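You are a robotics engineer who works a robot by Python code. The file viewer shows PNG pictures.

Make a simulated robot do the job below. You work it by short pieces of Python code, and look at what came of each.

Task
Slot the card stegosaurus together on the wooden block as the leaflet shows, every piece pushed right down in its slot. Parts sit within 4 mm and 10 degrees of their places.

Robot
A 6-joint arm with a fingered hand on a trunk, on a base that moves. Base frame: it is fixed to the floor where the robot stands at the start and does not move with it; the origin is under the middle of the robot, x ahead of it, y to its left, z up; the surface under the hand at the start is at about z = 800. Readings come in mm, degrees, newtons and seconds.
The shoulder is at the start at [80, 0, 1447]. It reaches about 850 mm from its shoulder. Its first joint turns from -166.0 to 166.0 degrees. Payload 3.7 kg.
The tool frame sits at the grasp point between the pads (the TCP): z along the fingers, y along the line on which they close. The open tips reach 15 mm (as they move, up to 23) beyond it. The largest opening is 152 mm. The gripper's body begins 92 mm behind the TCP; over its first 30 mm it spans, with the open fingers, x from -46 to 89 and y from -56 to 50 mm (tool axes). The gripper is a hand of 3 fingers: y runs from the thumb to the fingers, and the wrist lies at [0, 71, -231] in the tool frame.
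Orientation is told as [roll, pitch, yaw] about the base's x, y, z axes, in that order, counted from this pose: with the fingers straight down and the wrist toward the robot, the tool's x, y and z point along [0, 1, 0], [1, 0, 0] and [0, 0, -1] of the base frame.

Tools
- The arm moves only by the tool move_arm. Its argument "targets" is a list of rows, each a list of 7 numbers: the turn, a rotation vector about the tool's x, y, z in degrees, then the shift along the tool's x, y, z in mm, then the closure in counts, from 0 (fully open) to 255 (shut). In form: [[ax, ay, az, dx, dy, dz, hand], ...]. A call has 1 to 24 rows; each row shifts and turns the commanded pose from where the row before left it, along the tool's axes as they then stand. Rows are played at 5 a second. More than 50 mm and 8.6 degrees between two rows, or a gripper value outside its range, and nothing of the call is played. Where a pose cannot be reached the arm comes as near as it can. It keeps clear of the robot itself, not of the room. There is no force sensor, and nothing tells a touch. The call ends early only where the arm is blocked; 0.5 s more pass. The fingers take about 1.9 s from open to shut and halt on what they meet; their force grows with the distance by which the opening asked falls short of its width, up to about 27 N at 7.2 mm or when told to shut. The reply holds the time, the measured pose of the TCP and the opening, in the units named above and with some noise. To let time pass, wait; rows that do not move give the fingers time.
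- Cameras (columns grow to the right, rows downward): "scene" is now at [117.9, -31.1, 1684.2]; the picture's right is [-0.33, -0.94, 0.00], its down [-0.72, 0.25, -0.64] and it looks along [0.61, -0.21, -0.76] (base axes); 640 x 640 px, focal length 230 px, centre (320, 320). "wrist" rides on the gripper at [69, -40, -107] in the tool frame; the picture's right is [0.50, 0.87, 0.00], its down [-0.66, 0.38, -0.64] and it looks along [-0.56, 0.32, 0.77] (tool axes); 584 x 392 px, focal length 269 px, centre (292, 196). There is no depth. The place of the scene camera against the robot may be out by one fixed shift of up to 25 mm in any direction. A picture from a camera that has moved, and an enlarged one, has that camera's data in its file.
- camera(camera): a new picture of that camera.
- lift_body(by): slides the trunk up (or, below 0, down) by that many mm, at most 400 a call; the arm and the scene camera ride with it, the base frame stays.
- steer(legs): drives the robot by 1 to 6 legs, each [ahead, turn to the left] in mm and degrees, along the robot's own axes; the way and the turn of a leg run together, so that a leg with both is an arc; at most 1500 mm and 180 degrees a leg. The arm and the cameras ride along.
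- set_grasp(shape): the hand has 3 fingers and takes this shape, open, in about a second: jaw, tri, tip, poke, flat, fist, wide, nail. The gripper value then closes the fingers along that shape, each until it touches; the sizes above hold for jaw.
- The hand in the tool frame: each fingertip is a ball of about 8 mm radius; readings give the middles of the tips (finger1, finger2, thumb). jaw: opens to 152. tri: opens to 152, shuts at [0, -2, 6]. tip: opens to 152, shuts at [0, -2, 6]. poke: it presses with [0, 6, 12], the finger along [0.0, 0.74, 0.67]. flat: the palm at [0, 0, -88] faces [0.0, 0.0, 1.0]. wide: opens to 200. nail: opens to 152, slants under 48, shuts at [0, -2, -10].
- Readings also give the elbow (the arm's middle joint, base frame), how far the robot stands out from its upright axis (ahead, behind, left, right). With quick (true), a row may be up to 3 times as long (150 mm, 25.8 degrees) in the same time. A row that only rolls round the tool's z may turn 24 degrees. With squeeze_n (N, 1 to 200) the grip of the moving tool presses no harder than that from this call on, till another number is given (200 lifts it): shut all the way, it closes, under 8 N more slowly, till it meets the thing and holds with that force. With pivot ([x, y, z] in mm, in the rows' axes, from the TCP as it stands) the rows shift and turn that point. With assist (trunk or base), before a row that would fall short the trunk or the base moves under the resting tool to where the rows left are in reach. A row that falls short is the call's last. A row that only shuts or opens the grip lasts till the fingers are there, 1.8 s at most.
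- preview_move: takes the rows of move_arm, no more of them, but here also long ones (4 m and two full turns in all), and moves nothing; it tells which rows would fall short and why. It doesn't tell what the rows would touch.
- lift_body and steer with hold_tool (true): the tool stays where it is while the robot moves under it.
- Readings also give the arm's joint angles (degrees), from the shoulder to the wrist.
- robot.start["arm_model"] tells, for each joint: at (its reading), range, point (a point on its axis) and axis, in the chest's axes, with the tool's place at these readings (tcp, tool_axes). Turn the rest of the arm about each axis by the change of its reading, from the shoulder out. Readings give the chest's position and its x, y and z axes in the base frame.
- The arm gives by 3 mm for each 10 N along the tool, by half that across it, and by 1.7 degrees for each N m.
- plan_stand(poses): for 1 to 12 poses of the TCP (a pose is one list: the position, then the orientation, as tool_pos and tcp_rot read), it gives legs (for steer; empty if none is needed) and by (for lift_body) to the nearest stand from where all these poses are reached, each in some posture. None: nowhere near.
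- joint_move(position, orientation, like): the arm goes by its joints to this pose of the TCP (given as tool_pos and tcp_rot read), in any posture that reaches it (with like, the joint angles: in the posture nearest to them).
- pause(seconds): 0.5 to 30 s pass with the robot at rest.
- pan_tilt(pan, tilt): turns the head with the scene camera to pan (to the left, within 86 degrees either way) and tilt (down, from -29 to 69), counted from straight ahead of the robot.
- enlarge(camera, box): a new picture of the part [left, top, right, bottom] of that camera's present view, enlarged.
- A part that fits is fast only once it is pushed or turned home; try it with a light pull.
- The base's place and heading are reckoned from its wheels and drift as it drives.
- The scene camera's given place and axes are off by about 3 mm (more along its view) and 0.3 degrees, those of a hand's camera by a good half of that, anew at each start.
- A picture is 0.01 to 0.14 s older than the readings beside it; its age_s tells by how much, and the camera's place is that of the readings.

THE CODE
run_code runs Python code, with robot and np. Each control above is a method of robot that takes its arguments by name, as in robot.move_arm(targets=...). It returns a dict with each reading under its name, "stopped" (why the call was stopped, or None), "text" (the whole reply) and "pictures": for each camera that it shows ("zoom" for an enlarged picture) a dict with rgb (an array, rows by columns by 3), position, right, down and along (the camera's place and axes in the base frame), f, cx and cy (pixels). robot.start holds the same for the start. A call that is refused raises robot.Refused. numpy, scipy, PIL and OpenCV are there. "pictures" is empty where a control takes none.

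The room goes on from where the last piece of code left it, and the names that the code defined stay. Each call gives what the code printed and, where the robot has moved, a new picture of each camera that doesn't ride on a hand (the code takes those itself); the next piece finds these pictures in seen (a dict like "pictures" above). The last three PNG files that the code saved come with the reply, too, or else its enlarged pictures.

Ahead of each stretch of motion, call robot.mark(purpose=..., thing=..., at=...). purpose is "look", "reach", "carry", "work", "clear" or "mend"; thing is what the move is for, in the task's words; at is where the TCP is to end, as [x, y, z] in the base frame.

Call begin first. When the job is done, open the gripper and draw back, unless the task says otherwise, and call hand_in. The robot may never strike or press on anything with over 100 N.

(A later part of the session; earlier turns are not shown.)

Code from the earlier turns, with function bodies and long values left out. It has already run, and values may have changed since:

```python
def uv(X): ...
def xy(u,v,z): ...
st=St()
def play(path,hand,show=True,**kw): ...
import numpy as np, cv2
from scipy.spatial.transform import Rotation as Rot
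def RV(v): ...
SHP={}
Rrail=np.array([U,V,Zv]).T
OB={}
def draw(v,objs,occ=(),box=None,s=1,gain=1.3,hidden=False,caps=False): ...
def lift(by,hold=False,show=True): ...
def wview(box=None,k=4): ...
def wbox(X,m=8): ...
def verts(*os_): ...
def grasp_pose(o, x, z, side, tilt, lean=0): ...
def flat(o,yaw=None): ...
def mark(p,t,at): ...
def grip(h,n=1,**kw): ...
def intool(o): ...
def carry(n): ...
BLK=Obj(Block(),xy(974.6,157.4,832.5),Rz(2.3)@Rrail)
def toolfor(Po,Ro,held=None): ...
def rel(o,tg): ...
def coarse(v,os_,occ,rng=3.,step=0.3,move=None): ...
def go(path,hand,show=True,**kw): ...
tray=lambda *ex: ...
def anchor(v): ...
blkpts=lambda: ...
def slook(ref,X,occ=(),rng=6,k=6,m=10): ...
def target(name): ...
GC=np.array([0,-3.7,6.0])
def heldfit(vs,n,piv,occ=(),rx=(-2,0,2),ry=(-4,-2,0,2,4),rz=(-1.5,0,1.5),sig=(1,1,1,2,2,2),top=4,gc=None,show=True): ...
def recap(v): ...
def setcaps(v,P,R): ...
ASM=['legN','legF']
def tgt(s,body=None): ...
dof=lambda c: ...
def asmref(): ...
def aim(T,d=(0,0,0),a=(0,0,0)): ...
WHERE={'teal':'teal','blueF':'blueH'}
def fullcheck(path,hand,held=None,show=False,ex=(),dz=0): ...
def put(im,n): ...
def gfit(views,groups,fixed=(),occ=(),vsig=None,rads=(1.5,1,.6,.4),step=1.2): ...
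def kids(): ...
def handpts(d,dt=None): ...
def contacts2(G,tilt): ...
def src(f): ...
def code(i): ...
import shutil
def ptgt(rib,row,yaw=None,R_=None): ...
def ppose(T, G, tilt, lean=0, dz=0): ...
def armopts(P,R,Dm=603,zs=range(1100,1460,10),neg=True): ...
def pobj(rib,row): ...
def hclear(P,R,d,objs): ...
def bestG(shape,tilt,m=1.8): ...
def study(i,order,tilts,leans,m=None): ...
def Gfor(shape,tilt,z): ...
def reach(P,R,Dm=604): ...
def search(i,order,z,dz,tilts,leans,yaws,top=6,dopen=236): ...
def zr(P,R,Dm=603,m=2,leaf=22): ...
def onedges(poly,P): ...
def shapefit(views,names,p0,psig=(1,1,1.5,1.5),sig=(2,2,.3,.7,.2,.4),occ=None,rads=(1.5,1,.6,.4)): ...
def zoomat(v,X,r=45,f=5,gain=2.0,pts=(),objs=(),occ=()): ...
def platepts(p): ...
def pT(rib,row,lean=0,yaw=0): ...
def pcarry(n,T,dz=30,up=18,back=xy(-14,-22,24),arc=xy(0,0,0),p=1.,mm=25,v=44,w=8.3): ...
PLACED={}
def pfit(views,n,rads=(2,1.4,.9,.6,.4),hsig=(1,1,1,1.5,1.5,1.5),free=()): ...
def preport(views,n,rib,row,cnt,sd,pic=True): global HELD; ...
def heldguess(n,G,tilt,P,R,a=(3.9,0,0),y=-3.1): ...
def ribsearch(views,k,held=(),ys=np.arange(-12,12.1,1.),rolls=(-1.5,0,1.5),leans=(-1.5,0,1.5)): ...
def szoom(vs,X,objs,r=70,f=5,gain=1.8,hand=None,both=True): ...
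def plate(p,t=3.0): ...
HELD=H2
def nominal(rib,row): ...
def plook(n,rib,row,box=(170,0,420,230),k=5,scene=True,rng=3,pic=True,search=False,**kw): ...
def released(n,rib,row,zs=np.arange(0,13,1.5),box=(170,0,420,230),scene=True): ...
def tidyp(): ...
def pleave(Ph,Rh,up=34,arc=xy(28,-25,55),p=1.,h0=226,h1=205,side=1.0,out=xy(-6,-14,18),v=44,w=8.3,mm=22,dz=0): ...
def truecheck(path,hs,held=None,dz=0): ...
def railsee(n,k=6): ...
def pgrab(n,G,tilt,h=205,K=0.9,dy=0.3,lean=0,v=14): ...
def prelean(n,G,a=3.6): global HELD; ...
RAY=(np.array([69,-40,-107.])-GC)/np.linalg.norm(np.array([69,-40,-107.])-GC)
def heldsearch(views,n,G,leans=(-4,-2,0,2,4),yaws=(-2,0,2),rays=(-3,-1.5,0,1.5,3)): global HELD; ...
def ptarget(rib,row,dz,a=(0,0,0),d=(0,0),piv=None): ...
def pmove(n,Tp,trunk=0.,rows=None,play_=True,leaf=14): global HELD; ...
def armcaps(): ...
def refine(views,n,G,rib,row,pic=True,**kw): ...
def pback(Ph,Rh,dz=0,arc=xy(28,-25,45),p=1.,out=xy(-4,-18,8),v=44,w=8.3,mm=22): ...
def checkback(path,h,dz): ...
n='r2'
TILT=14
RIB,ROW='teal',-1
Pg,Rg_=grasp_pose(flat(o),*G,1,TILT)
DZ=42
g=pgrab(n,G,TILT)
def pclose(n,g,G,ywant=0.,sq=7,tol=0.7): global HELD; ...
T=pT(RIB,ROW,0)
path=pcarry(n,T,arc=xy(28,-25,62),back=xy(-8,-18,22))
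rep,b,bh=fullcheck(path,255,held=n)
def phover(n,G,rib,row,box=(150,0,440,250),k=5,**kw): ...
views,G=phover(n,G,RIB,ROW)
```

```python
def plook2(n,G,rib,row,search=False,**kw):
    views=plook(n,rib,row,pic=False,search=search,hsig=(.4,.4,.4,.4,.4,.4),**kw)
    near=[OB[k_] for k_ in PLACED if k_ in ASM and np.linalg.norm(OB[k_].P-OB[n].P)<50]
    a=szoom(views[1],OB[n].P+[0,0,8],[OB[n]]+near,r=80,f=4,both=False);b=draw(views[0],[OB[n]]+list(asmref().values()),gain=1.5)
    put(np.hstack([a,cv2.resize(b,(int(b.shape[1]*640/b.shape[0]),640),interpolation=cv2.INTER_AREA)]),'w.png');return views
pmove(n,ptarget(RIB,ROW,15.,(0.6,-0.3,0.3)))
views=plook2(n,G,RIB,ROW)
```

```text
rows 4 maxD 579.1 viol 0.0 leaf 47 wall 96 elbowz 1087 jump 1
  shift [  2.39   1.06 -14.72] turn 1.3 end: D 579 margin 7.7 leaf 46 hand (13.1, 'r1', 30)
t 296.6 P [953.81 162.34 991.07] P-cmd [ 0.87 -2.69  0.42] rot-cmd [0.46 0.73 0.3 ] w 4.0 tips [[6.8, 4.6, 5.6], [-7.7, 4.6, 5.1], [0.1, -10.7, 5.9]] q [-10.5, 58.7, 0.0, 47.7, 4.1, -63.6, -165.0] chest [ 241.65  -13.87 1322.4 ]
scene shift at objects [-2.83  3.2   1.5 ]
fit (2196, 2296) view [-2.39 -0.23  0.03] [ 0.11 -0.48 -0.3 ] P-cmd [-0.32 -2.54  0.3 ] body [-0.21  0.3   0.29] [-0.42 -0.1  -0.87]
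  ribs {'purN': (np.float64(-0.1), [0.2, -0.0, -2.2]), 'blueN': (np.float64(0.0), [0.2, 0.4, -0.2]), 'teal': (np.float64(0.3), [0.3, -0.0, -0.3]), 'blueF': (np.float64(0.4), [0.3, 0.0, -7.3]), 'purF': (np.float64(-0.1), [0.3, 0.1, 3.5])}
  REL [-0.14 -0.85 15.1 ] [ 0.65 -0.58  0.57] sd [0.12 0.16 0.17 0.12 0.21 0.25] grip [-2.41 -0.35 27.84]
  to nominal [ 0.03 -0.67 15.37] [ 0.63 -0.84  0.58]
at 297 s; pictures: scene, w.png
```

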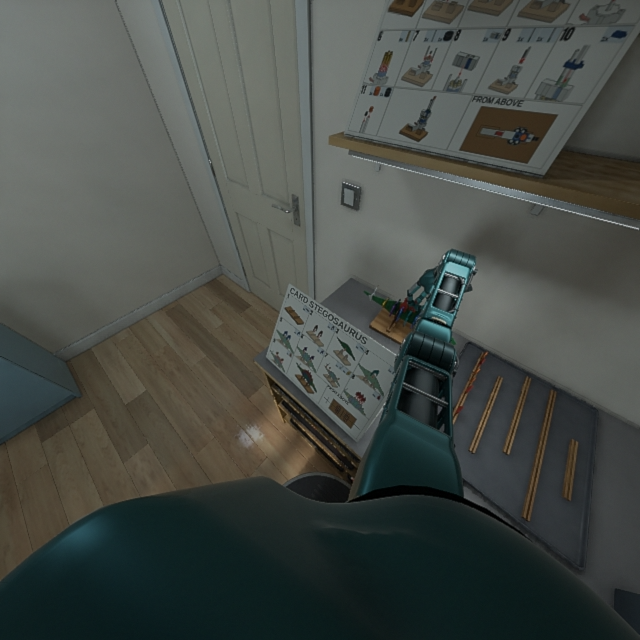

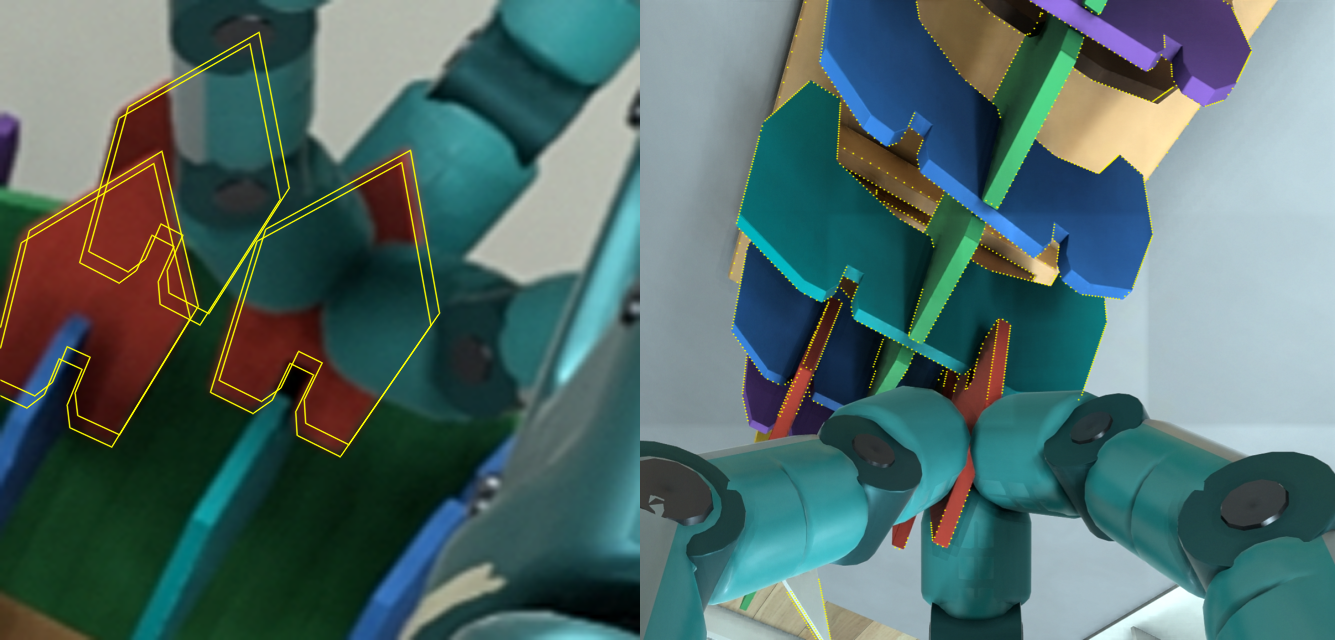

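```python
def pinsert(n,G,rib,row,dz,dx=0.,trunk=True):
    o=OB[n];d,a=rel(o,ptgt(rib,row));mark('work',('red' if n[0]=='r' else 'orange')+' plate',st.P-[0,0,d[2]-dz])
    pmove(n,ptarget(rib,row,dz,a,d=(dx,0)),trunk=d[2]-dz if trunk else 0,rows=3)
    views=plook2(n,G,rib,row,search=True);d,a=rel(o,ptgt(rib,row));yaw=rel(OB[rib],tgt(WHERE[rib]))[1][2]
    return views,abs(d[0])<1 and abs(d[1])<1 and d[2]<dz+1.5 and abs(yaw)<4
views,ok=pinsert(n,G,RIB,ROW,2.5);print(ok)
if ok:
    shutil.copy('w.png','w0.png');mark('clear','red plate',st.Pc+[0,0,45]);r=grip(232);views=released(n,RIB,ROW)
```

```text
rows 1 maxD 578.3 viol 0.0 leaf 46 wall 97 elbowz 1086 jump 0
  shift [-0.76  0.2  -0.  ] turn 0.0 end: D 578 margin 7.6 leaf 33 hand (4.1, 'body', 60)
t 298.3 P [951.73 162.51 978.93] P-cmd [-0.45 -2.71  0.89] rot-cmd [0.4  0.67 0.27] w 3.7 tips [[6.8, 4.6, 5.6], [-7.7, 4.6, 5.1], [0.1, -10.7, 5.9]] q [-10.6, 58.2, 0.0, 48.5, 4.0, -64.0, -164.9] chest [ 242.61  -13.56 1309.3 ]
scene shift at objects [-2.    3.28  1.23]
fit (2075, 2168) view [-1.2  -0.23 -0.17] [ 0.11 -0.42 -0.19] P-cmd [-0.45 -2.59  0.21] body [-0.15  0.11  0.37] [-0.36 -0.02 -0.77]
  ribs {'purN': (np.float64(-0.1), [0.2, 0.1, -2.1]), 'blueN': (np.float64(0.0), [0.2, 0.4, -0.2]), 'teal': (np.float64(0.3), [0.3, 0.0, -0.0]), 'blueF': (np.float64(0.4), [0.3, -0.0, -7.3]), 'purF': (np.float64(-0.1), [0.2, -0.0, 3.4])}
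  REL [0.05 0.38 2.22] [ 0.35 -0.58  0.82] sd [0.12 0.17 0.17 0.15 0.22 0.32] grip [-2.39 -0.37 27.94]
  to nominal [0.05 0.51 2.49] [ 0.39 -0.91  0.82]
True
t 299.8 P [952.09 162.58 978.44] P-cmd [-0.09 -2.64  0.39] rot-cmd [0.4  0.69 0.28] w 14.6 tips [[13.0, 6.9, 6.1], [-12.5, 7.4, 5.7], [0.5, -14.3, 5.8]] q [-10.6, 58.3, 0.0, 48.3, 4.0, -63.8, -164.9] chest [ 242.9  -13.5 1309.3]
scene shift at objects [-1.93  3.29  1.35]
fit (1980, 2075) view [-1.02 -0.09  0.02] [ 0.07 -0.4  -0.13] P-cmd [-0.28 -2.53  0.24] body [-0.11  0.09  0.4 ] [-0.39  0.02 -0.78]
  ribs {'purN': (np.float64(-0.0), [0.3, 0.2, -2.1]), 'blueN': (np.float64(-0.0), [0.2, 0.4, -0.1]), 'teal': (np.float64(0.4), [0.3, -2.1, 0.1]), 'blueF': (np.float64(0.5), [0.3, 0.0, -7.2]), 'purF': (np.float64(-0.1), [0.2, -0.1, 3.5])}
scores [9.9, 9.9, 9.9, 9.9] r2 REL [-0.22  0.19  0.16] [0.13 0.02 2.05] to nominal [-0.31  0.57 -0.01] [-1.97 -0.28  2.05]
at 300 s; pictures: scene, w0.png, w.png, s.png
```

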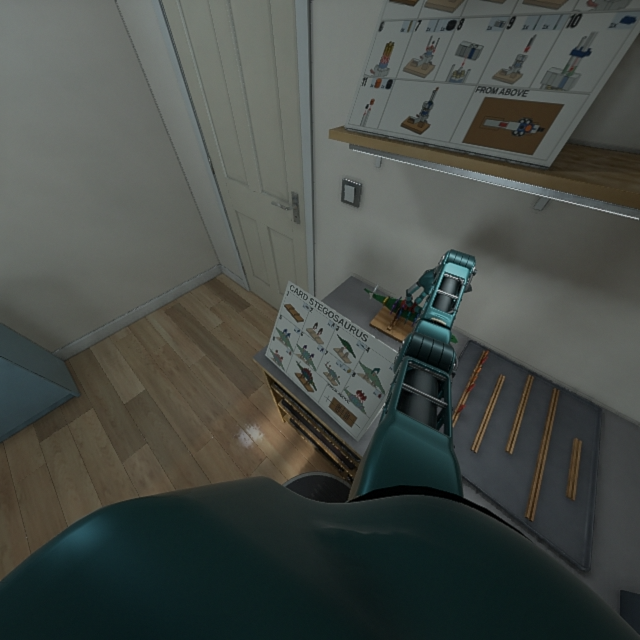

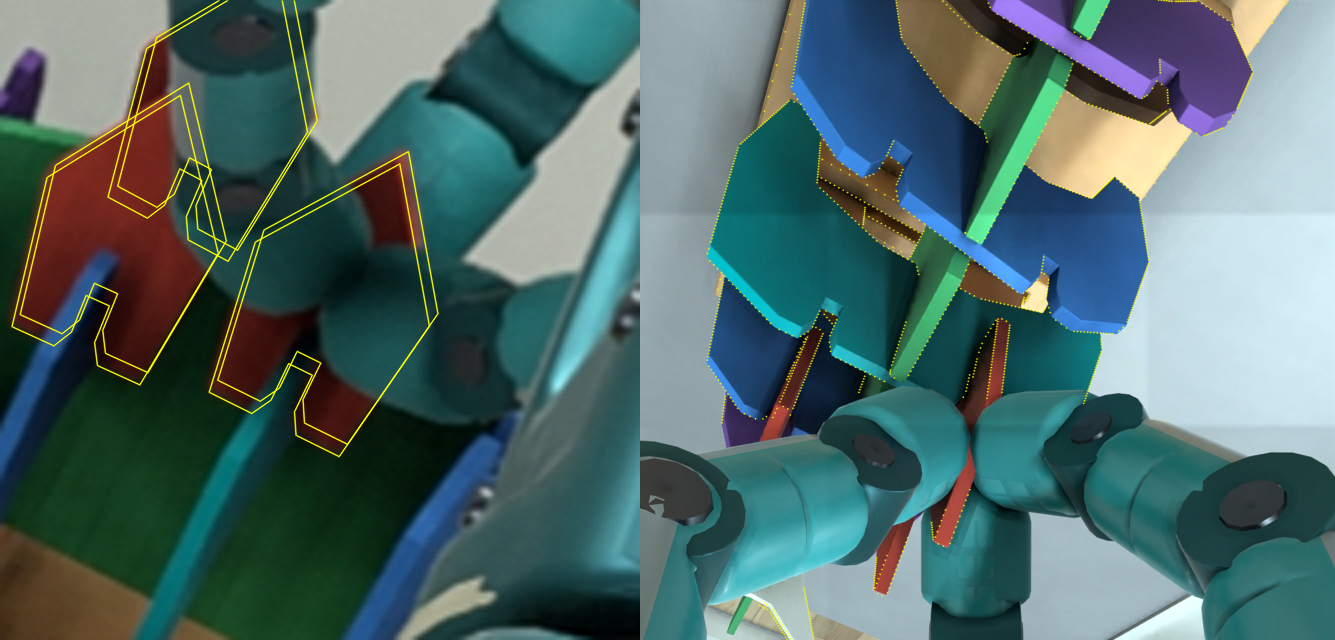

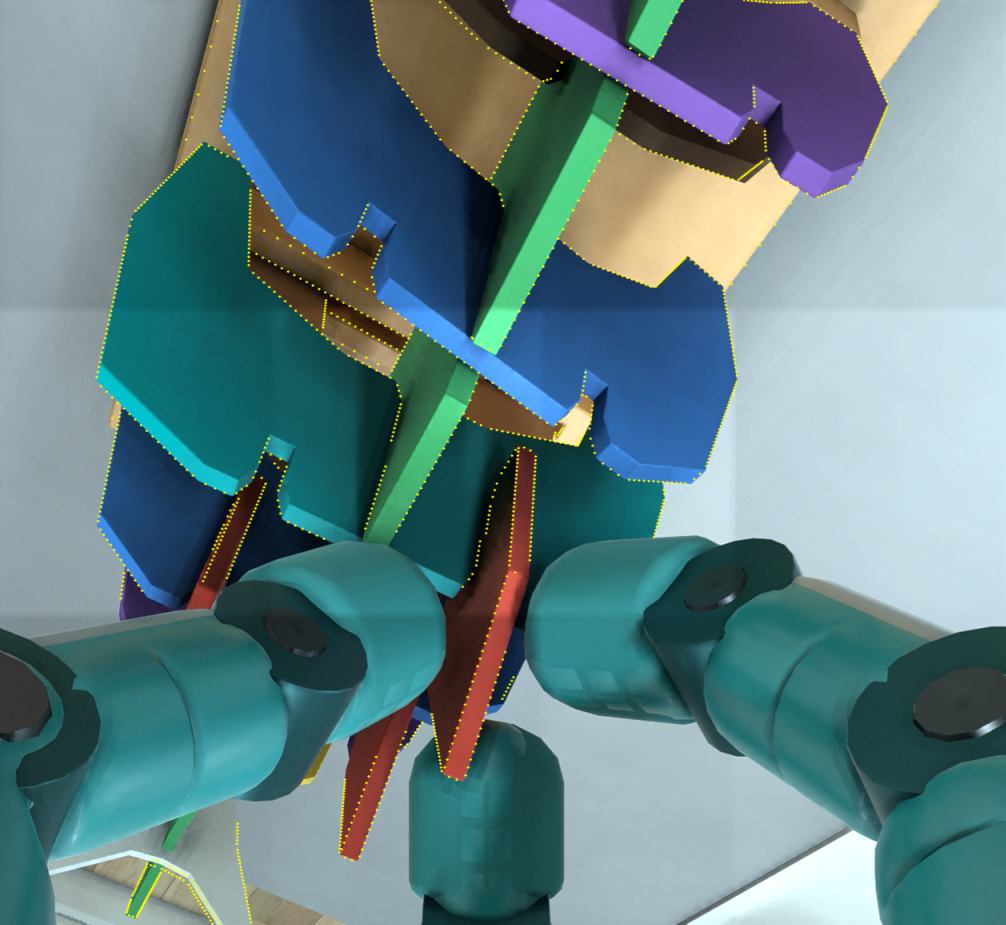

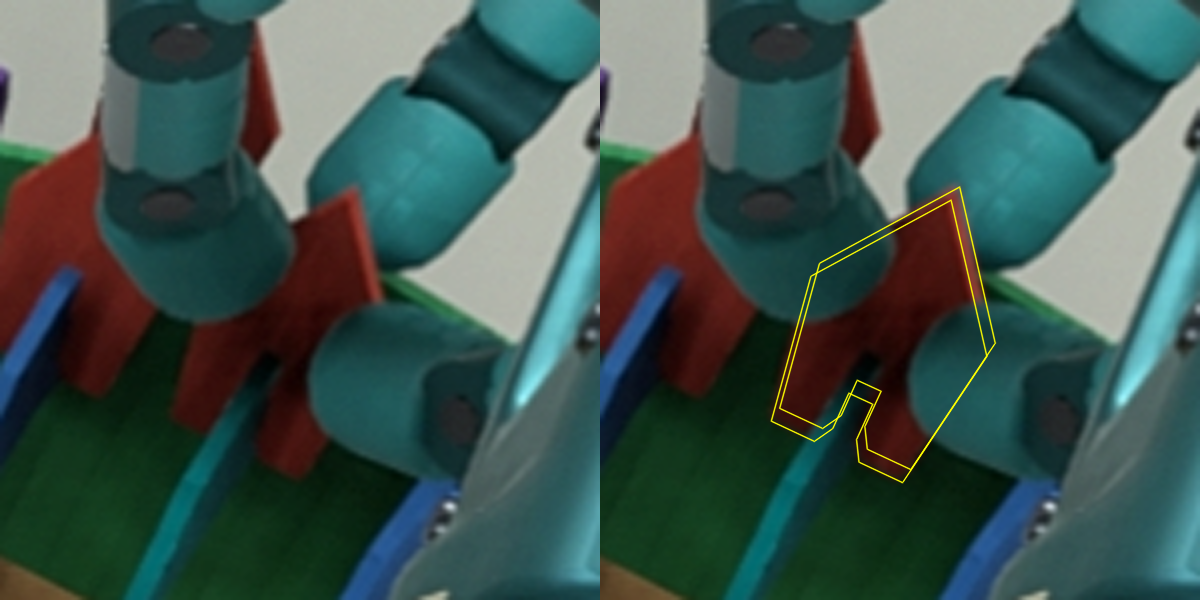

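```python
def tidyp():
    rels={p:rel(OB[p],ptgt(*q)) for p,q in PLACED.items() if p in ASM};rr={k:rel(OB[k],tgt(WHERE[k])) for k in WHERE if k in ASM}
    b=OB['body'];T0=target('body');d,a=rel(b,T0);b.P=T0[0]+T0[1]@[d[0]*.5,d[1]*.6,0.1];b.R=T0[1]@RV([a[0],0,a[2]])
    for k,(d,a) in rr.items(): OB[k].P,OB[k].R=aim(tgt(WHERE[k]),np.r_[np.clip(d[:2],-.3,.3),0.1],[np.clip(a[0],-2,2)*.8,np.clip(a[1],-3,3),a[2]])
    for p,(d,a) in rels.items(): OB[p].P,OB[p].R=aim(ptgt(*PLACED[p]),np.r_[np.clip(d[:2],-.3,.3),0.1],[np.clip(a[0],-4,4),np.clip(a[1],-3,3),a[2]])
tidyp()
n='r5';o=OB[n];TILT=14;RIB,ROW='teal',1;G=(-2.6,30.5)
Pg,Rg_=grasp_pose(flat(o),*G,1,TILT);Ph=Pg+xy(0,2,35)
path,hs=pleave(Ph,Rg_,arc=xy(15,-20,45));rep,b,bh=truecheck(path,hs);print(np.round(rep[:,5]),hs,[uv(p[0]).round().tolist() for p in path])
print([(l,zr(*ppose(ptgt(RIB,ROW),(-1,28),TILT,l,dz))) for l in (0,2,4) for dz in (3,30)])
```

```text
rows 15 maxD 573.7 viol 0.0 leaf 34 wall 84 elbowz 984 jump 7
  hand {'r2': (2.9, 0, 30), 'r1': (6.5, 0, 30), 'body': (7.2, 0, 60), 'teal': (10.6, 0, 60), 'blueF': (14.7, 0, 0), 'r5': (17.8, 59, 60)} | piece 
[34. 36. 37. 40. 43. 45. 47. 49. 52. 52. 51. 51. 52. 52. 52.] [226, 226, 205, 205, 205, 205, 205, 205, 205, 205, 205, 205, 205, 205, 205] [[951.0, 165.0, 992.0], [948.0, 157.0, 1020.0], [945.0, 127.0, 1028.0], [944.0, 101.0, 1026.0], [943.0, 75.0, 1022.0], [941.0, 51.0, 1017.0], [938.0, 28.0, 1009.0], [933.0, 7.0, 999.0], [928.0, -14.0, 986.0], [921.0, -34.0, 971.0], [912.0, -53.0, 955.0], [902.0, -72.0, 937.0], [891.0, -91.0, 919.0], [883.0, -104.0, 899.0], [883.0, -104.0, 886.0]]
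[(0, (1245, 1305, 6, 72)), (0, (1225, 1340, 6, 103)), (2, (1270, 1345, 5, 90)), (2, (1260, 1375, 6, 117)), (4, (1285, 1370, 5, 95)), (4, (1280, 1400, 6, 123))]
at 300 s; pictures: none, as the robot has not moved
```

```python
mark('reach','red plate',Pg)
r=go(path,hs)
g=railsee(n)
g=pgrab(n,G,TILT,dy=-0.5)
```

```text
t 303.4 P [ 884.17 -105.5   884.19] P-cmd [ 1.42 -1.2  -1.33] rot-cmd [0.37 0.48 0.03] w 29.9 tips [[20.0, 11.8, 5.5], [-19.8, 12.4, 6.3], [-0.1, -23.0, 5.9]] q [4.1, 40.1, 0.0, 66.2, -38.9, -90.4, -93.9] chest [ 243.02  -13.58 1309.3 ]
r5 [ 887.98 -108.62  812.7 ] rot [-0.07  0.06 -0.17] sd [0.47 0.18 0.65 0.1  0.17 0.2 ] [(0, 135, 142)]
grip point [-2.48 -0.63 65.63] P-cmd [ 1.42 -1.2  -1.33]
  rows 5 maxD 556.7 viol 0.0 leaf 52 wall 180 elbowz 980 jump 2
  hand {'r5': (8.3, 4, 0), 'o2': (15.7, 4, 30)} | piece 
r5 [ 888.99 -109.72  814.09] rot [-0.1   0.1  -0.14] sd [0.49 0.21 0.5  0.11 0.19 0.21] [(0, 137, 142)]
grip point [-2.44 -2.23 30.29] P-cmd [ 2.54 -3.89  0.03]
at 305 s; pictures: scene, w.png
```

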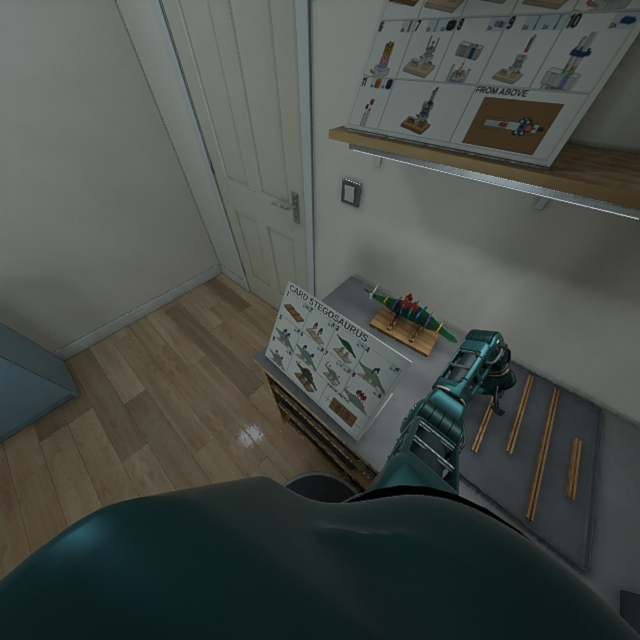

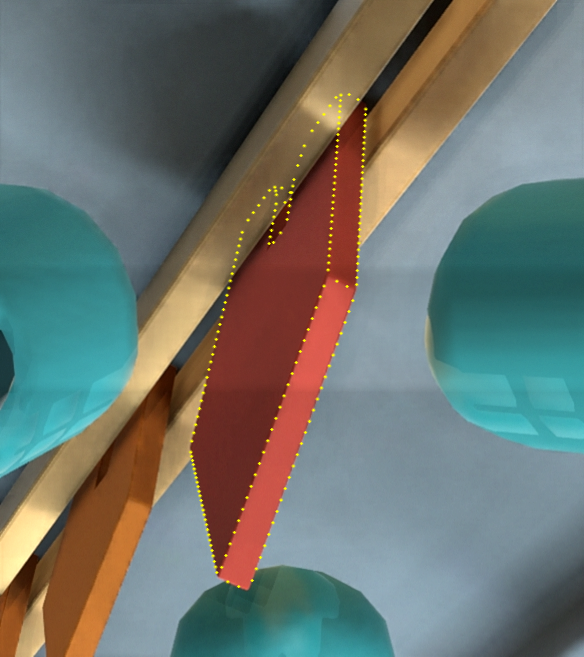

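```python
G=pclose(n,g,(-2.6,32.6),ywant=-0.9);print(G)
prelean(n,G,3)
T=pT(RIB,ROW,-0.5)
path=pcarry(n,T,arc=xy(15,-15,55),back=xy(-2,-20,24));rep,b,bh=fullcheck(path,255,held=n);print(np.round(rep[:,5]),np.round(rep[-1]))
```

```text
trim [0.   1.33 2.31]
t 306.4 P [ 883.12 -106.03  852.29] P-cmd [ 0.46 -3.03 -0.24] rot-cmd [0.41 0.44 0.07] w 4.3 tips [[8.2, 4.0, 4.7], [-6.9, 4.4, 5.0], [-0.6, -11.3, 6.3]] q [4.1, 39.4, 0.0, 60.3, -39.1, -85.3, -89.8] chest [ 242.95  -13.7  1309.3 ]
scores [4.4, 4.33, 4.28] grip in tool [-0.66 -2.64  5.65] turned [-0.97  0.1  -1.24]
grip point [-2.97 -1.06 32.07] [-1.06  0.2  -1.38]
(np.float64(-1.416968166210061), np.float64(30.526243274305582))
  rows 15 maxD 596.3 viol 0.0 leaf 50 wall 65 elbowz 982 jump 7
  hand {} | piece {'teal': (6.5, 59), 'r4': (7.5, 59), 'body': (13.8, 59), 'o2': (19.2, 1)}
[51. 51. 50. 50. 52. 55. 56. 59. 63. 66. 68. 69. 68. 69. 72.] [ 983.  165. 1009.  596.    0.   72.   65. 1123.  -10.   67.   35.    6.  -57. -169.]
at 306 s; pictures: scene, w.png
```

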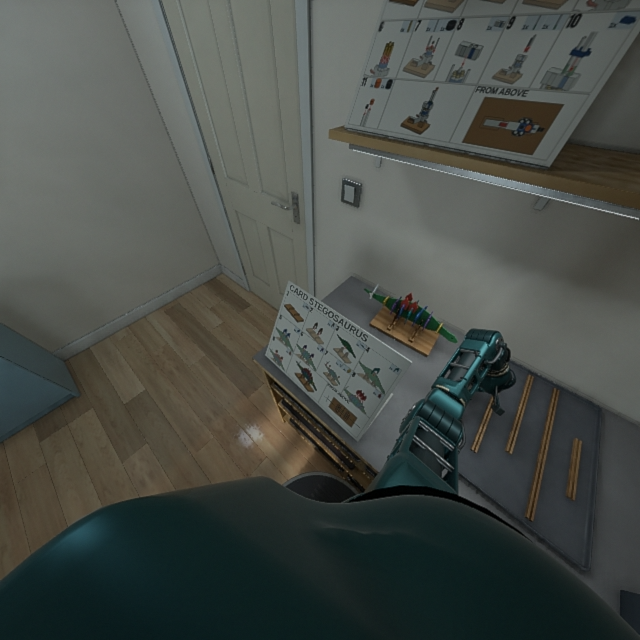

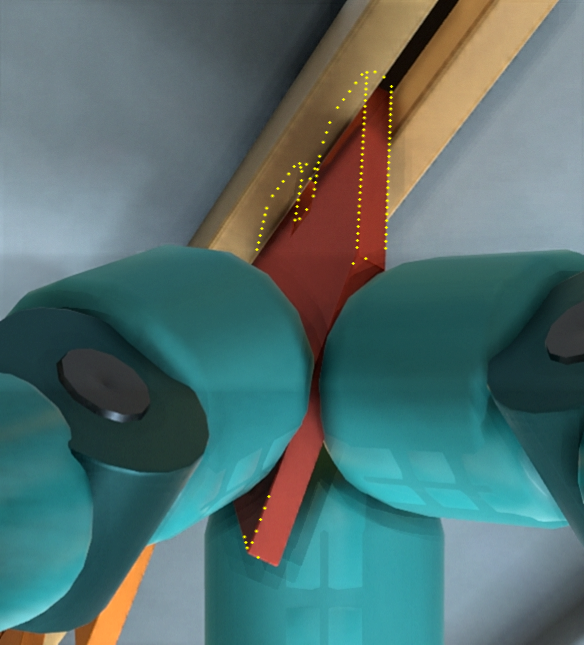

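```python
T=pT(RIB,ROW,-0.5,yaw=-1.2);path=pcarry(n,T,arc=xy(15,-15,55),back=xy(-2,-20,24));rep,b,bh=fullcheck(path,255,held=n);assert rep[:,4].max()==0
mark('carry','red plate',toolfor(*T)[0]+[0,0,3])
r=go(path,255)
views,G=phover(n,G,RIB,ROW,leans=(-8,-6,-4,-2,0,2,4))
```

```text
rows 15 maxD 595.4 viol 0.0 leaf 50 wall 67 elbowz 982 jump 7
  hand {} | piece {'teal': (6.5, 59), 'r4': (7.5, 59), 'body': (13.7, 59), 'o2': (19.2, 1)}
t 309.9 P [ 983.93  162.44 1008.39] P-cmd [ 1.45 -2.65 -0.5 ] rot-cmd [0.16 0.49 0.27] w 4.1 tips [[8.2, 4.0, 4.7], [-6.9, 4.4, 5.0], [-0.6, -11.3, 6.3]] q [-9.9, 68.2, 0.0, 32.3, 6.1, -56.0, -168.4] chest [ 242.95  -13.7  1309.3 ]
scene shift at objects [-0.71  3.83 -0.14]
held scores [12.4, 12.4, 11.4, 11.4, 7.9, 7.7] grip [-2.32 -0.66 31.17] turned [ 0.85 -2.56 -1.71]
fit (2517, 2615) view [0.32 1.56 0.32] [-0.04 -0.09  0.21] P-cmd [ 1.57 -1.31 -0.3 ] body [ 0.16 -0.67  0.03] [-0.12  0.22 -0.52]
  ribs {'purN': (np.float64(0.0), [0.3, 0.1, -2.1]), 'blueN': (np.float64(0.0), [0.3, 0.2, 0.0]), 'teal': (np.float64(0.2), [0.4, -2.2, 0.0]), 'blueF': (np.float64(0.2), [0.5, 0.1, -7.2]), 'purF': (np.float64(-0.1), [0.3, 0.0, 3.4])}
  REL [ 0.46 -1.61 29.14] [ 0.05 -2.59 -1.32] sd [0.1  0.17 0.16 0.13 0.21 0.25] grip [-2.29 -0.65 31.19]
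  to nominal [ 0.28 -0.06 29.99] [-2.11 -3.   -1.27]
at 310 s; pictures: scene, w.png
```

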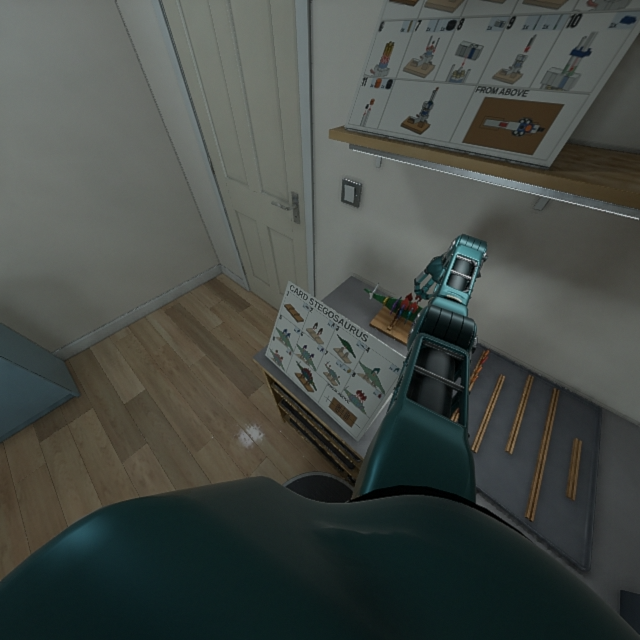

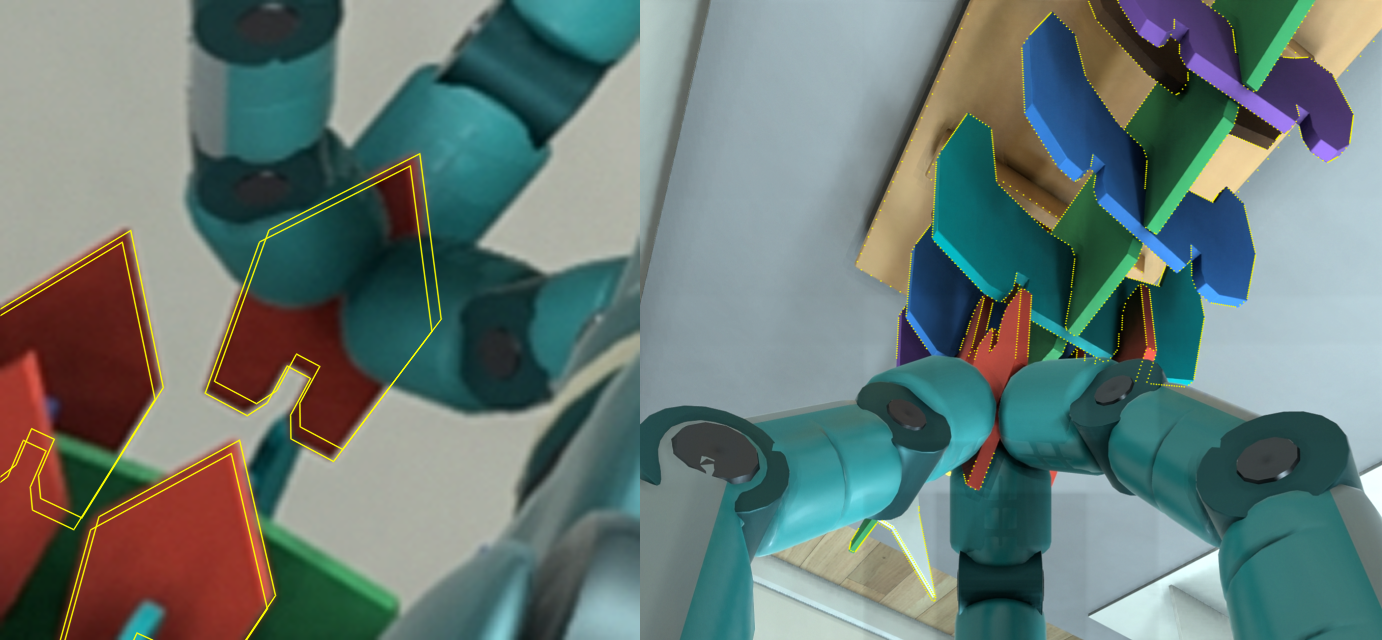

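```python
pmove(n,ptarget(RIB,ROW,15.,(0,-1.0,-1.)),trunk=11)
views=plook2(n,G,RIB,ROW)
```

```text
rows 1 maxD 595.7 viol 0.0 leaf 69 wall 68 elbowz 1120 jump 0
  shift [-1.07  0.54 -3.07] turn 1.6 end: D 599 margin 3.8 leaf 66 hand (13.2, 'r2', 30)
t 311.4 P [982.35 163.22 996.49] P-cmd [ 0.93 -2.41  1.66] rot-cmd [0.29 0.73 0.07] w 4.4 tips [[8.2, 4.0, 4.7], [-6.9, 4.4, 5.0], [-0.5, -10.2, 5.8]] q [-10.5, 68.3, 0.0, 32.0, 4.4, -56.0, -167.9] chest [ 242.38  -14.43 1298.4 ]
scene shift at objects [-0.92  3.68  0.46]
fit (2353, 2464) view [ 0.14  1.49 -0.96] [ 0.04 -0.18  0.07] P-cmd [ 1.24 -0.91  0.64] body [ 0.19 -0.67  0.02] [-0.18  0.23 -0.51]
  ribs {'purN': (np.float64(-0.0), [0.4, 0.1, -2.1]), 'blueN': (np.float64(-0.0), [0.3, 0.3, 0.1]), 'teal': (np.float64(0.2), [0.3, -2.2, 0.0]), 'blueF': (np.float64(0.2), [0.5, 0.1, -7.2]), 'purF': (np.float64(-0.1), [0.3, 0.0, 3.4])}
  REL [ 0.51  0.18 15.98] [-0.06 -1.37 -1.74] sd [0.1  0.15 0.17 0.14 0.22 0.24] grip [-2.29 -0.75 31.12]
  to nominal [ 0.41  1.25 16.81] [-2.23 -1.69 -1.72]
at 311 s; pictures: scene, w.png
```

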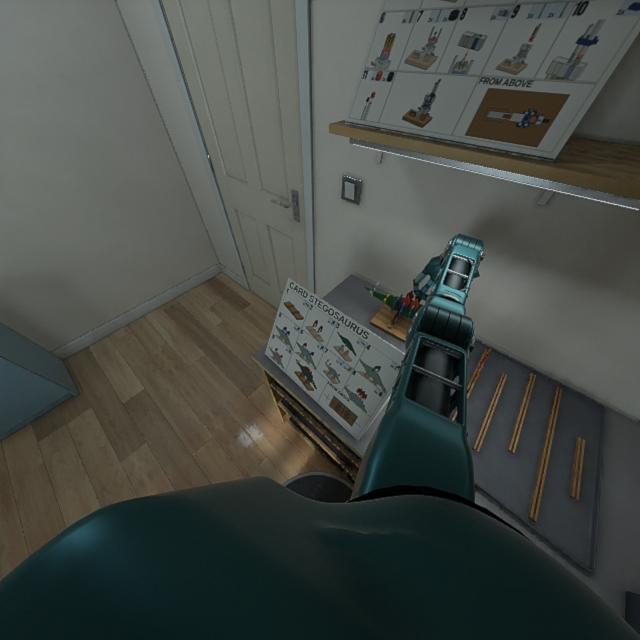

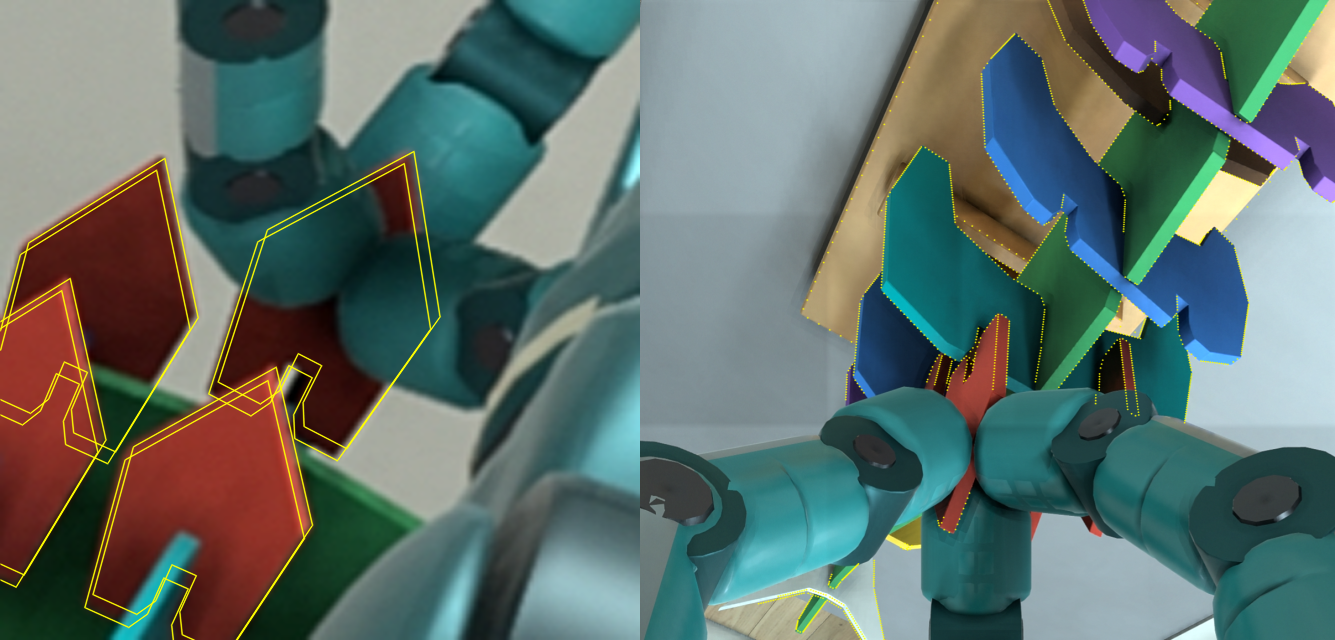

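```python
views,ok=pinsert(n,G,RIB,ROW,3);print(ok)
if ok:
    shutil.copy('w.png','w0.png');mark('clear','red plate',st.Pc+[0,0,45]);r=grip(233);views=released(n,RIB,ROW)
```

```text
rows 1 maxD 597.0 viol 0.0 leaf 62 wall 67 elbowz 1113 jump 0
  shift [ 0.74 -0.46  0.02] turn 0.0 end: D 600 margin 4.2 leaf 57 hand (7.1, 'body', 0)
t 313.2 P [984.72 163.55 982.61] P-cmd [ 2.56 -1.62  0.74] rot-cmd [0.38 0.71 0.06] w 4.6 tips [[8.2, 4.0, 4.7], [-6.9, 4.4, 5.0], [-0.5, -10.2, 5.8]] q [-10.5, 68.9, 0.0, 31.1, 4.4, -55.7, -167.9] chest [ 242.6   -13.98 1283.6 ]
scene shift at objects [-0.8   3.81  0.25]
fit (2190, 2332) view [-1.09  1.11 -0.25] [-0.01 -0.13  0.05] P-cmd [ 1.59 -0.56  0.39] body [ 0.25 -0.65  0.08] [-0.18  0.2  -0.52]
  ribs {'purN': (np.float64(-0.1), [0.3, 0.2, -2.1]), 'blueN': (np.float64(-0.0), [0.3, 0.3, 0.1]), 'teal': (np.float64(0.1), [0.4, -1.7, 2.4]), 'blueF': (np.float64(0.1), [0.5, 0.1, -7.2]), 'purF': (np.float64(-0.1), [0.3, 0.0, 3.5])}
  REL [-0.22 -0.17  2.9 ] [-0.55 -1.34 -1.7 ] sd [0.14 0.15 0.22 0.15 0.26 0.32] grip [-2.39 -0.81 31.18]
  to nominal [0.44 0.25 3.49] [-2.21 -1.78 -1.69]
True
t 314.5 P [984.78 163.56 982.11] P-cmd [ 2.62 -1.61  0.25] rot-cmd [0.37 0.74 0.06] w 14.3 tips [[11.7, 7.4, 5.6], [-11.4, 6.4, 5.0], [-0.9, -15.7, 5.9]] q [-10.5, 68.8, 0.0, 31.1, 4.4, -55.7, -167.9] chest [ 242.79  -13.93 1283.6 ]
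scene shift at objects [-1.27  3.71  0.87]
fit (2160, 2288) view [-1.28  1.29 -0.06] [-0.05 -0.18  0.06] P-cmd [ 1.53 -0.43 -0.01] body [ 0.23 -0.62  0.06] [-0.06  0.25 -0.51]
  ribs {'purN': (np.float64(-0.0), [0.3, 0.2, -2.1]), 'blueN': (np.float64(0.0), [0.3, 0.3, 0.0]), 'teal': (np.float64(0.1), [0.4, -0.1, 3.5]), 'blueF': (np.float64(0.1), [0.5, 0.1, -7.2]), 'purF': (np.float64(-0.1), [0.4, -0.0, 3.5])}
scores [10.9, 10.9, 10.9, 10.9] r5 REL [-0.18 -0.08  0.02] [-0.17  0.38 -2.76] to nominal [0.78 0.1  0.15] [-0.25  0.02 -2.76]
at 314 s; pictures: scene, w0.png, w.png, s.png
```

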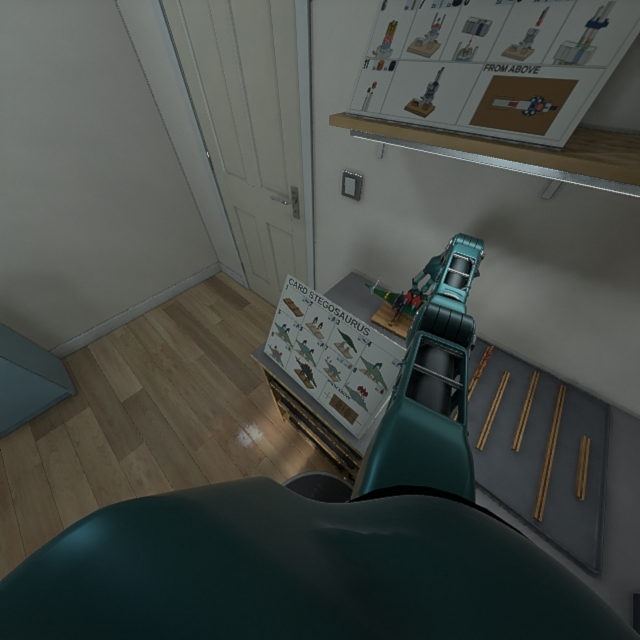

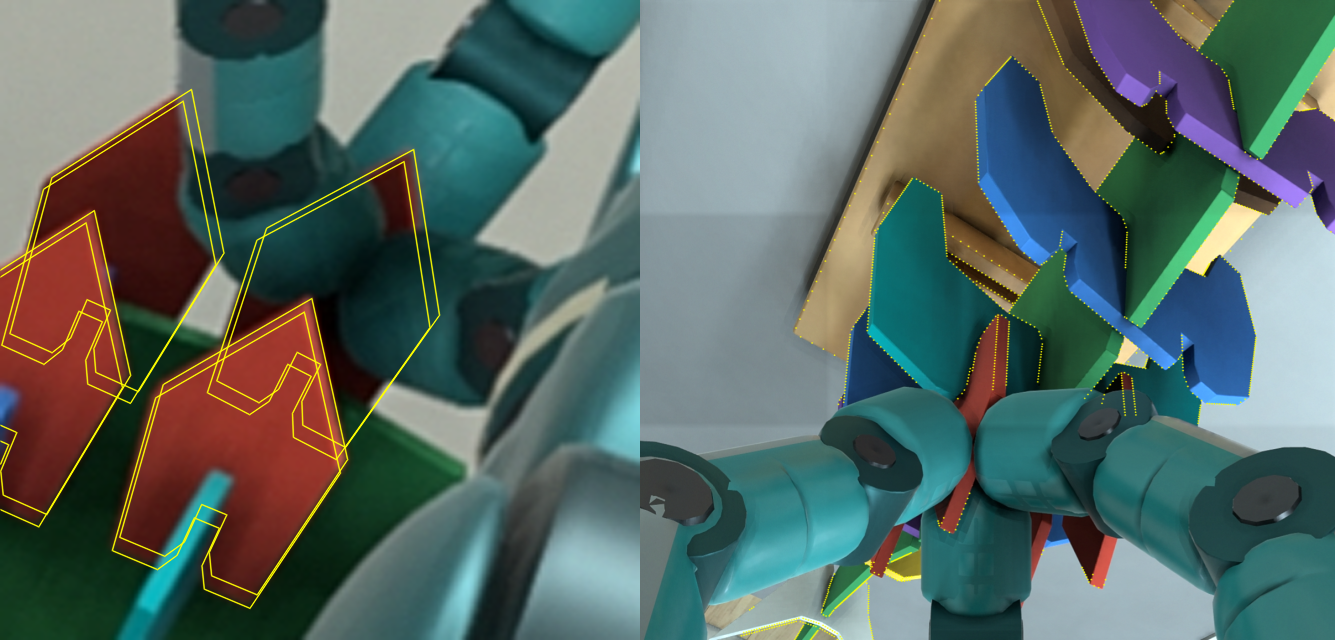

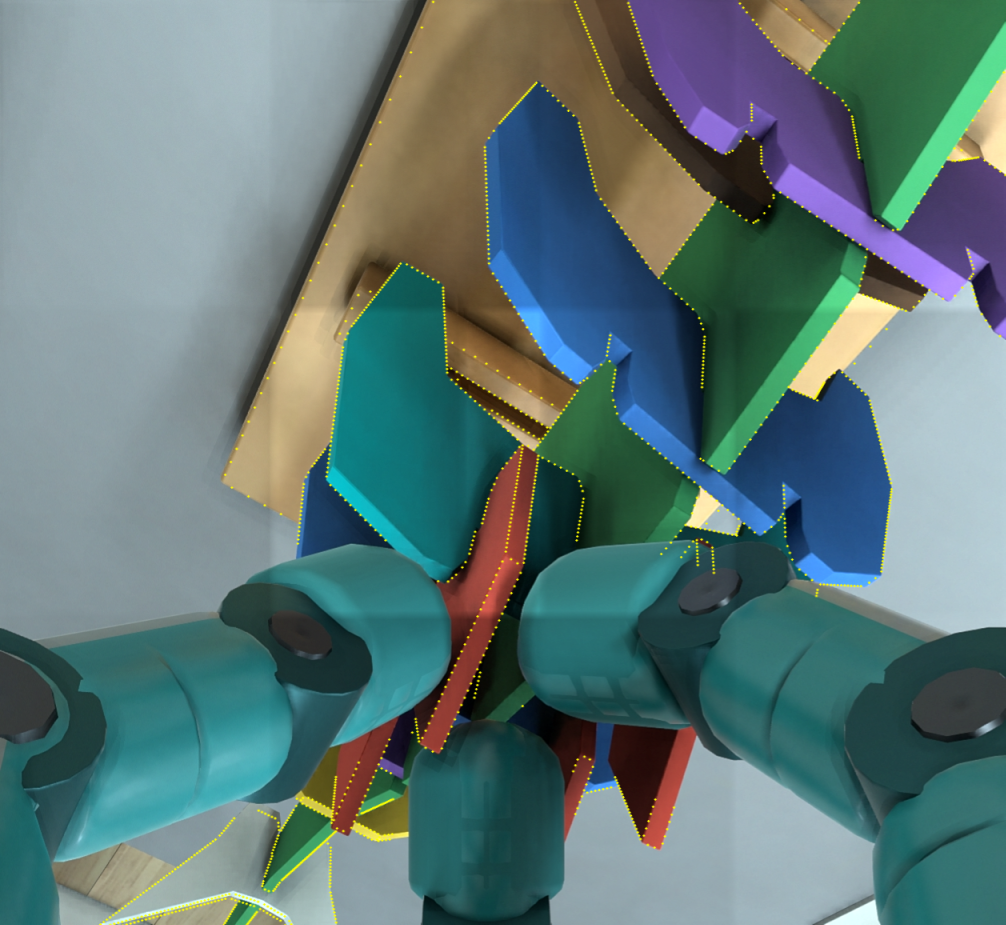

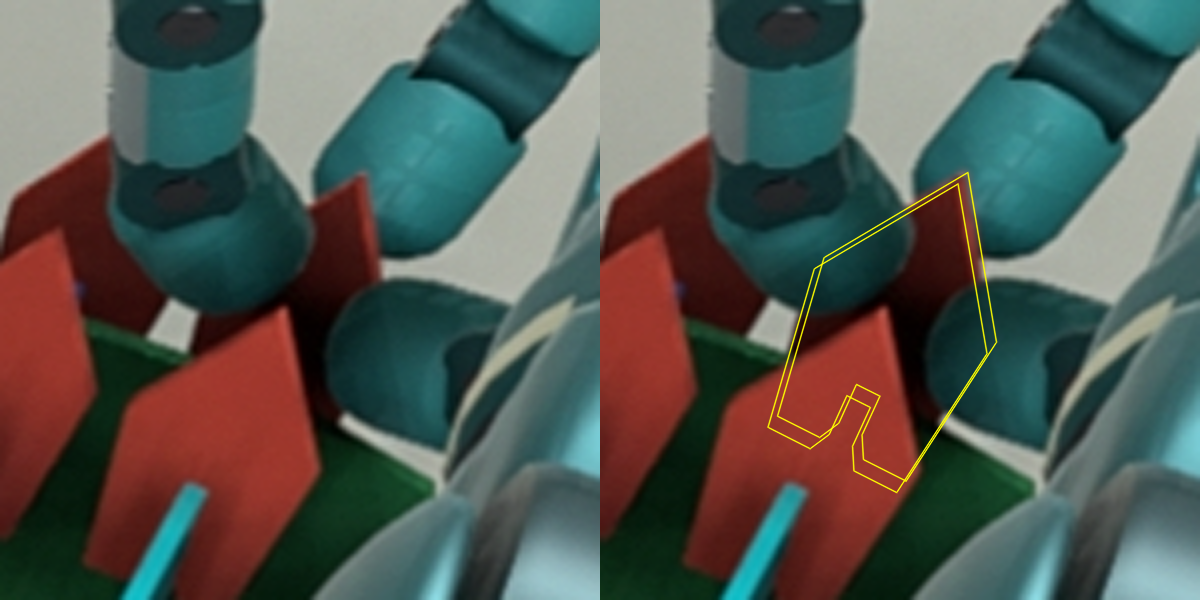

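```python
tidyp()
def trayG(G,tilt):
    a=np.radians(tilt-14);c,s=np.cos(a),np.sin(a);return (G[0]-(0.6*c+2*s),G[1]+(2*c-0.6*s))
RIB,ROW='blueF',-1;objs={k:OB[k] for k in ASM}
for t in (6,10,14,24,28,32):
    Gt=(Gfor(SHP['red'],t,30.5)[1],30.5)
    for l in (0,2):
        P,R=ppose(nominal(RIB,ROW),Gt,t,l,3);op=[x for x in armopts(P,R,zs=[1310]) ]
        print(t,l,Gt,zr(P,R),hclear(P,R,7.3,objs),hclear(P,R,dof(233),objs),[np.round(x[5][4:]).tolist() for x in op],zr(*grasp_pose(flat(OB['r3']),*Gt,1,t)))
```

```text
6 0 (np.float64(-0.5), 30.5) (1285, 1390, 5, 113) (3.6, 'r2', 30) (2.3, 'r2', 30) [[-2.0, -65.0, -168.0]] (1225, 1475, 42, 72)
6 2 (np.float64(-0.5), 30.5) (1295, 1410, 5, 114) (4.0, 'r2', 30) (3.2, 'r2', 30) [[-2.0, -66.0, -168.0]] (1225, 1475, 42, 72)
10 0 (np.float64(-1.0), 30.5) (1285, 1395, 4, 113) (4.2, 'r2', 30) (2.7, 'r2', 30) [[3.0, -65.0, -169.0]] (1240, 1475, 45, 65)
10 2 (np.float64(-1.0), 30.5) (1300, 1415, 3, 115) (4.6, 'r2', 30) (3.5, 'r2', 30) [[2.0, -66.0, -169.0]] (1240, 1475, 45, 65)
14 0 (np.float64(-1.25), 30.5) (1285, 1340, 3, 60) (4.6, 'r2', 30) (3.2, 'r2', 30) [[7.0, -65.0, -169.0]] (1250, 1475, 48, 62)
14 2 (np.float64(-1.25), 30.5) (1300, 1345, 3, 53) (5.0, 'r2', 30) (4.0, 'r2', 30) [[7.0, -65.0, -169.0]] (1250, 1475, 48, 62)
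24 0 (np.float64(-2.25), 30.5) (1270, 1290, 3, 32) (6.2, 'r2', 30) (4.7, 'r2', 30) [[19.0, -63.0, -171.0]] (1280, 1475, 56, 59)
24 2 (np.float64(-2.25), 30.5) (1285, 1410, 9, 110) (6.6, 'r2', 30) (5.5, 'r2', 30) [[19.0, -63.0, -171.0]] (1280, 1475, 56, 59)
28 0 (np.float64(-2.5), 30.5) (1250, 1385, 9, 104) (6.7, 'r2', 30) (5.3, 'r2', 30) [[23.0, -62.0, -172.0]] (1285, 1475, 58, 57)
28 2 (np.float64(-2.5), 30.5) (1260, 1405, 13, 109) (7.2, 'r2', 30) (6.1, 'r2', 30) [[23.0, -62.0, -172.0]] (1285, 1475, 58, 57)
32 0 (np.float64(-3.0), 30.5) (1165, 1375, 8, 99) (7.6, 'r2', 30) (6.3, 'r2', 30) [] (1290, 1475, 61, 57)
32 2 (np.float64(-3.0), 30.5) (1165, 1395, 11, 104) (8.0, 'r2', 30) (7.0, 'r2', 30) [] (1290, 1475, 61, 57)
at 314 s; pictures: none, as the robot has not moved
```

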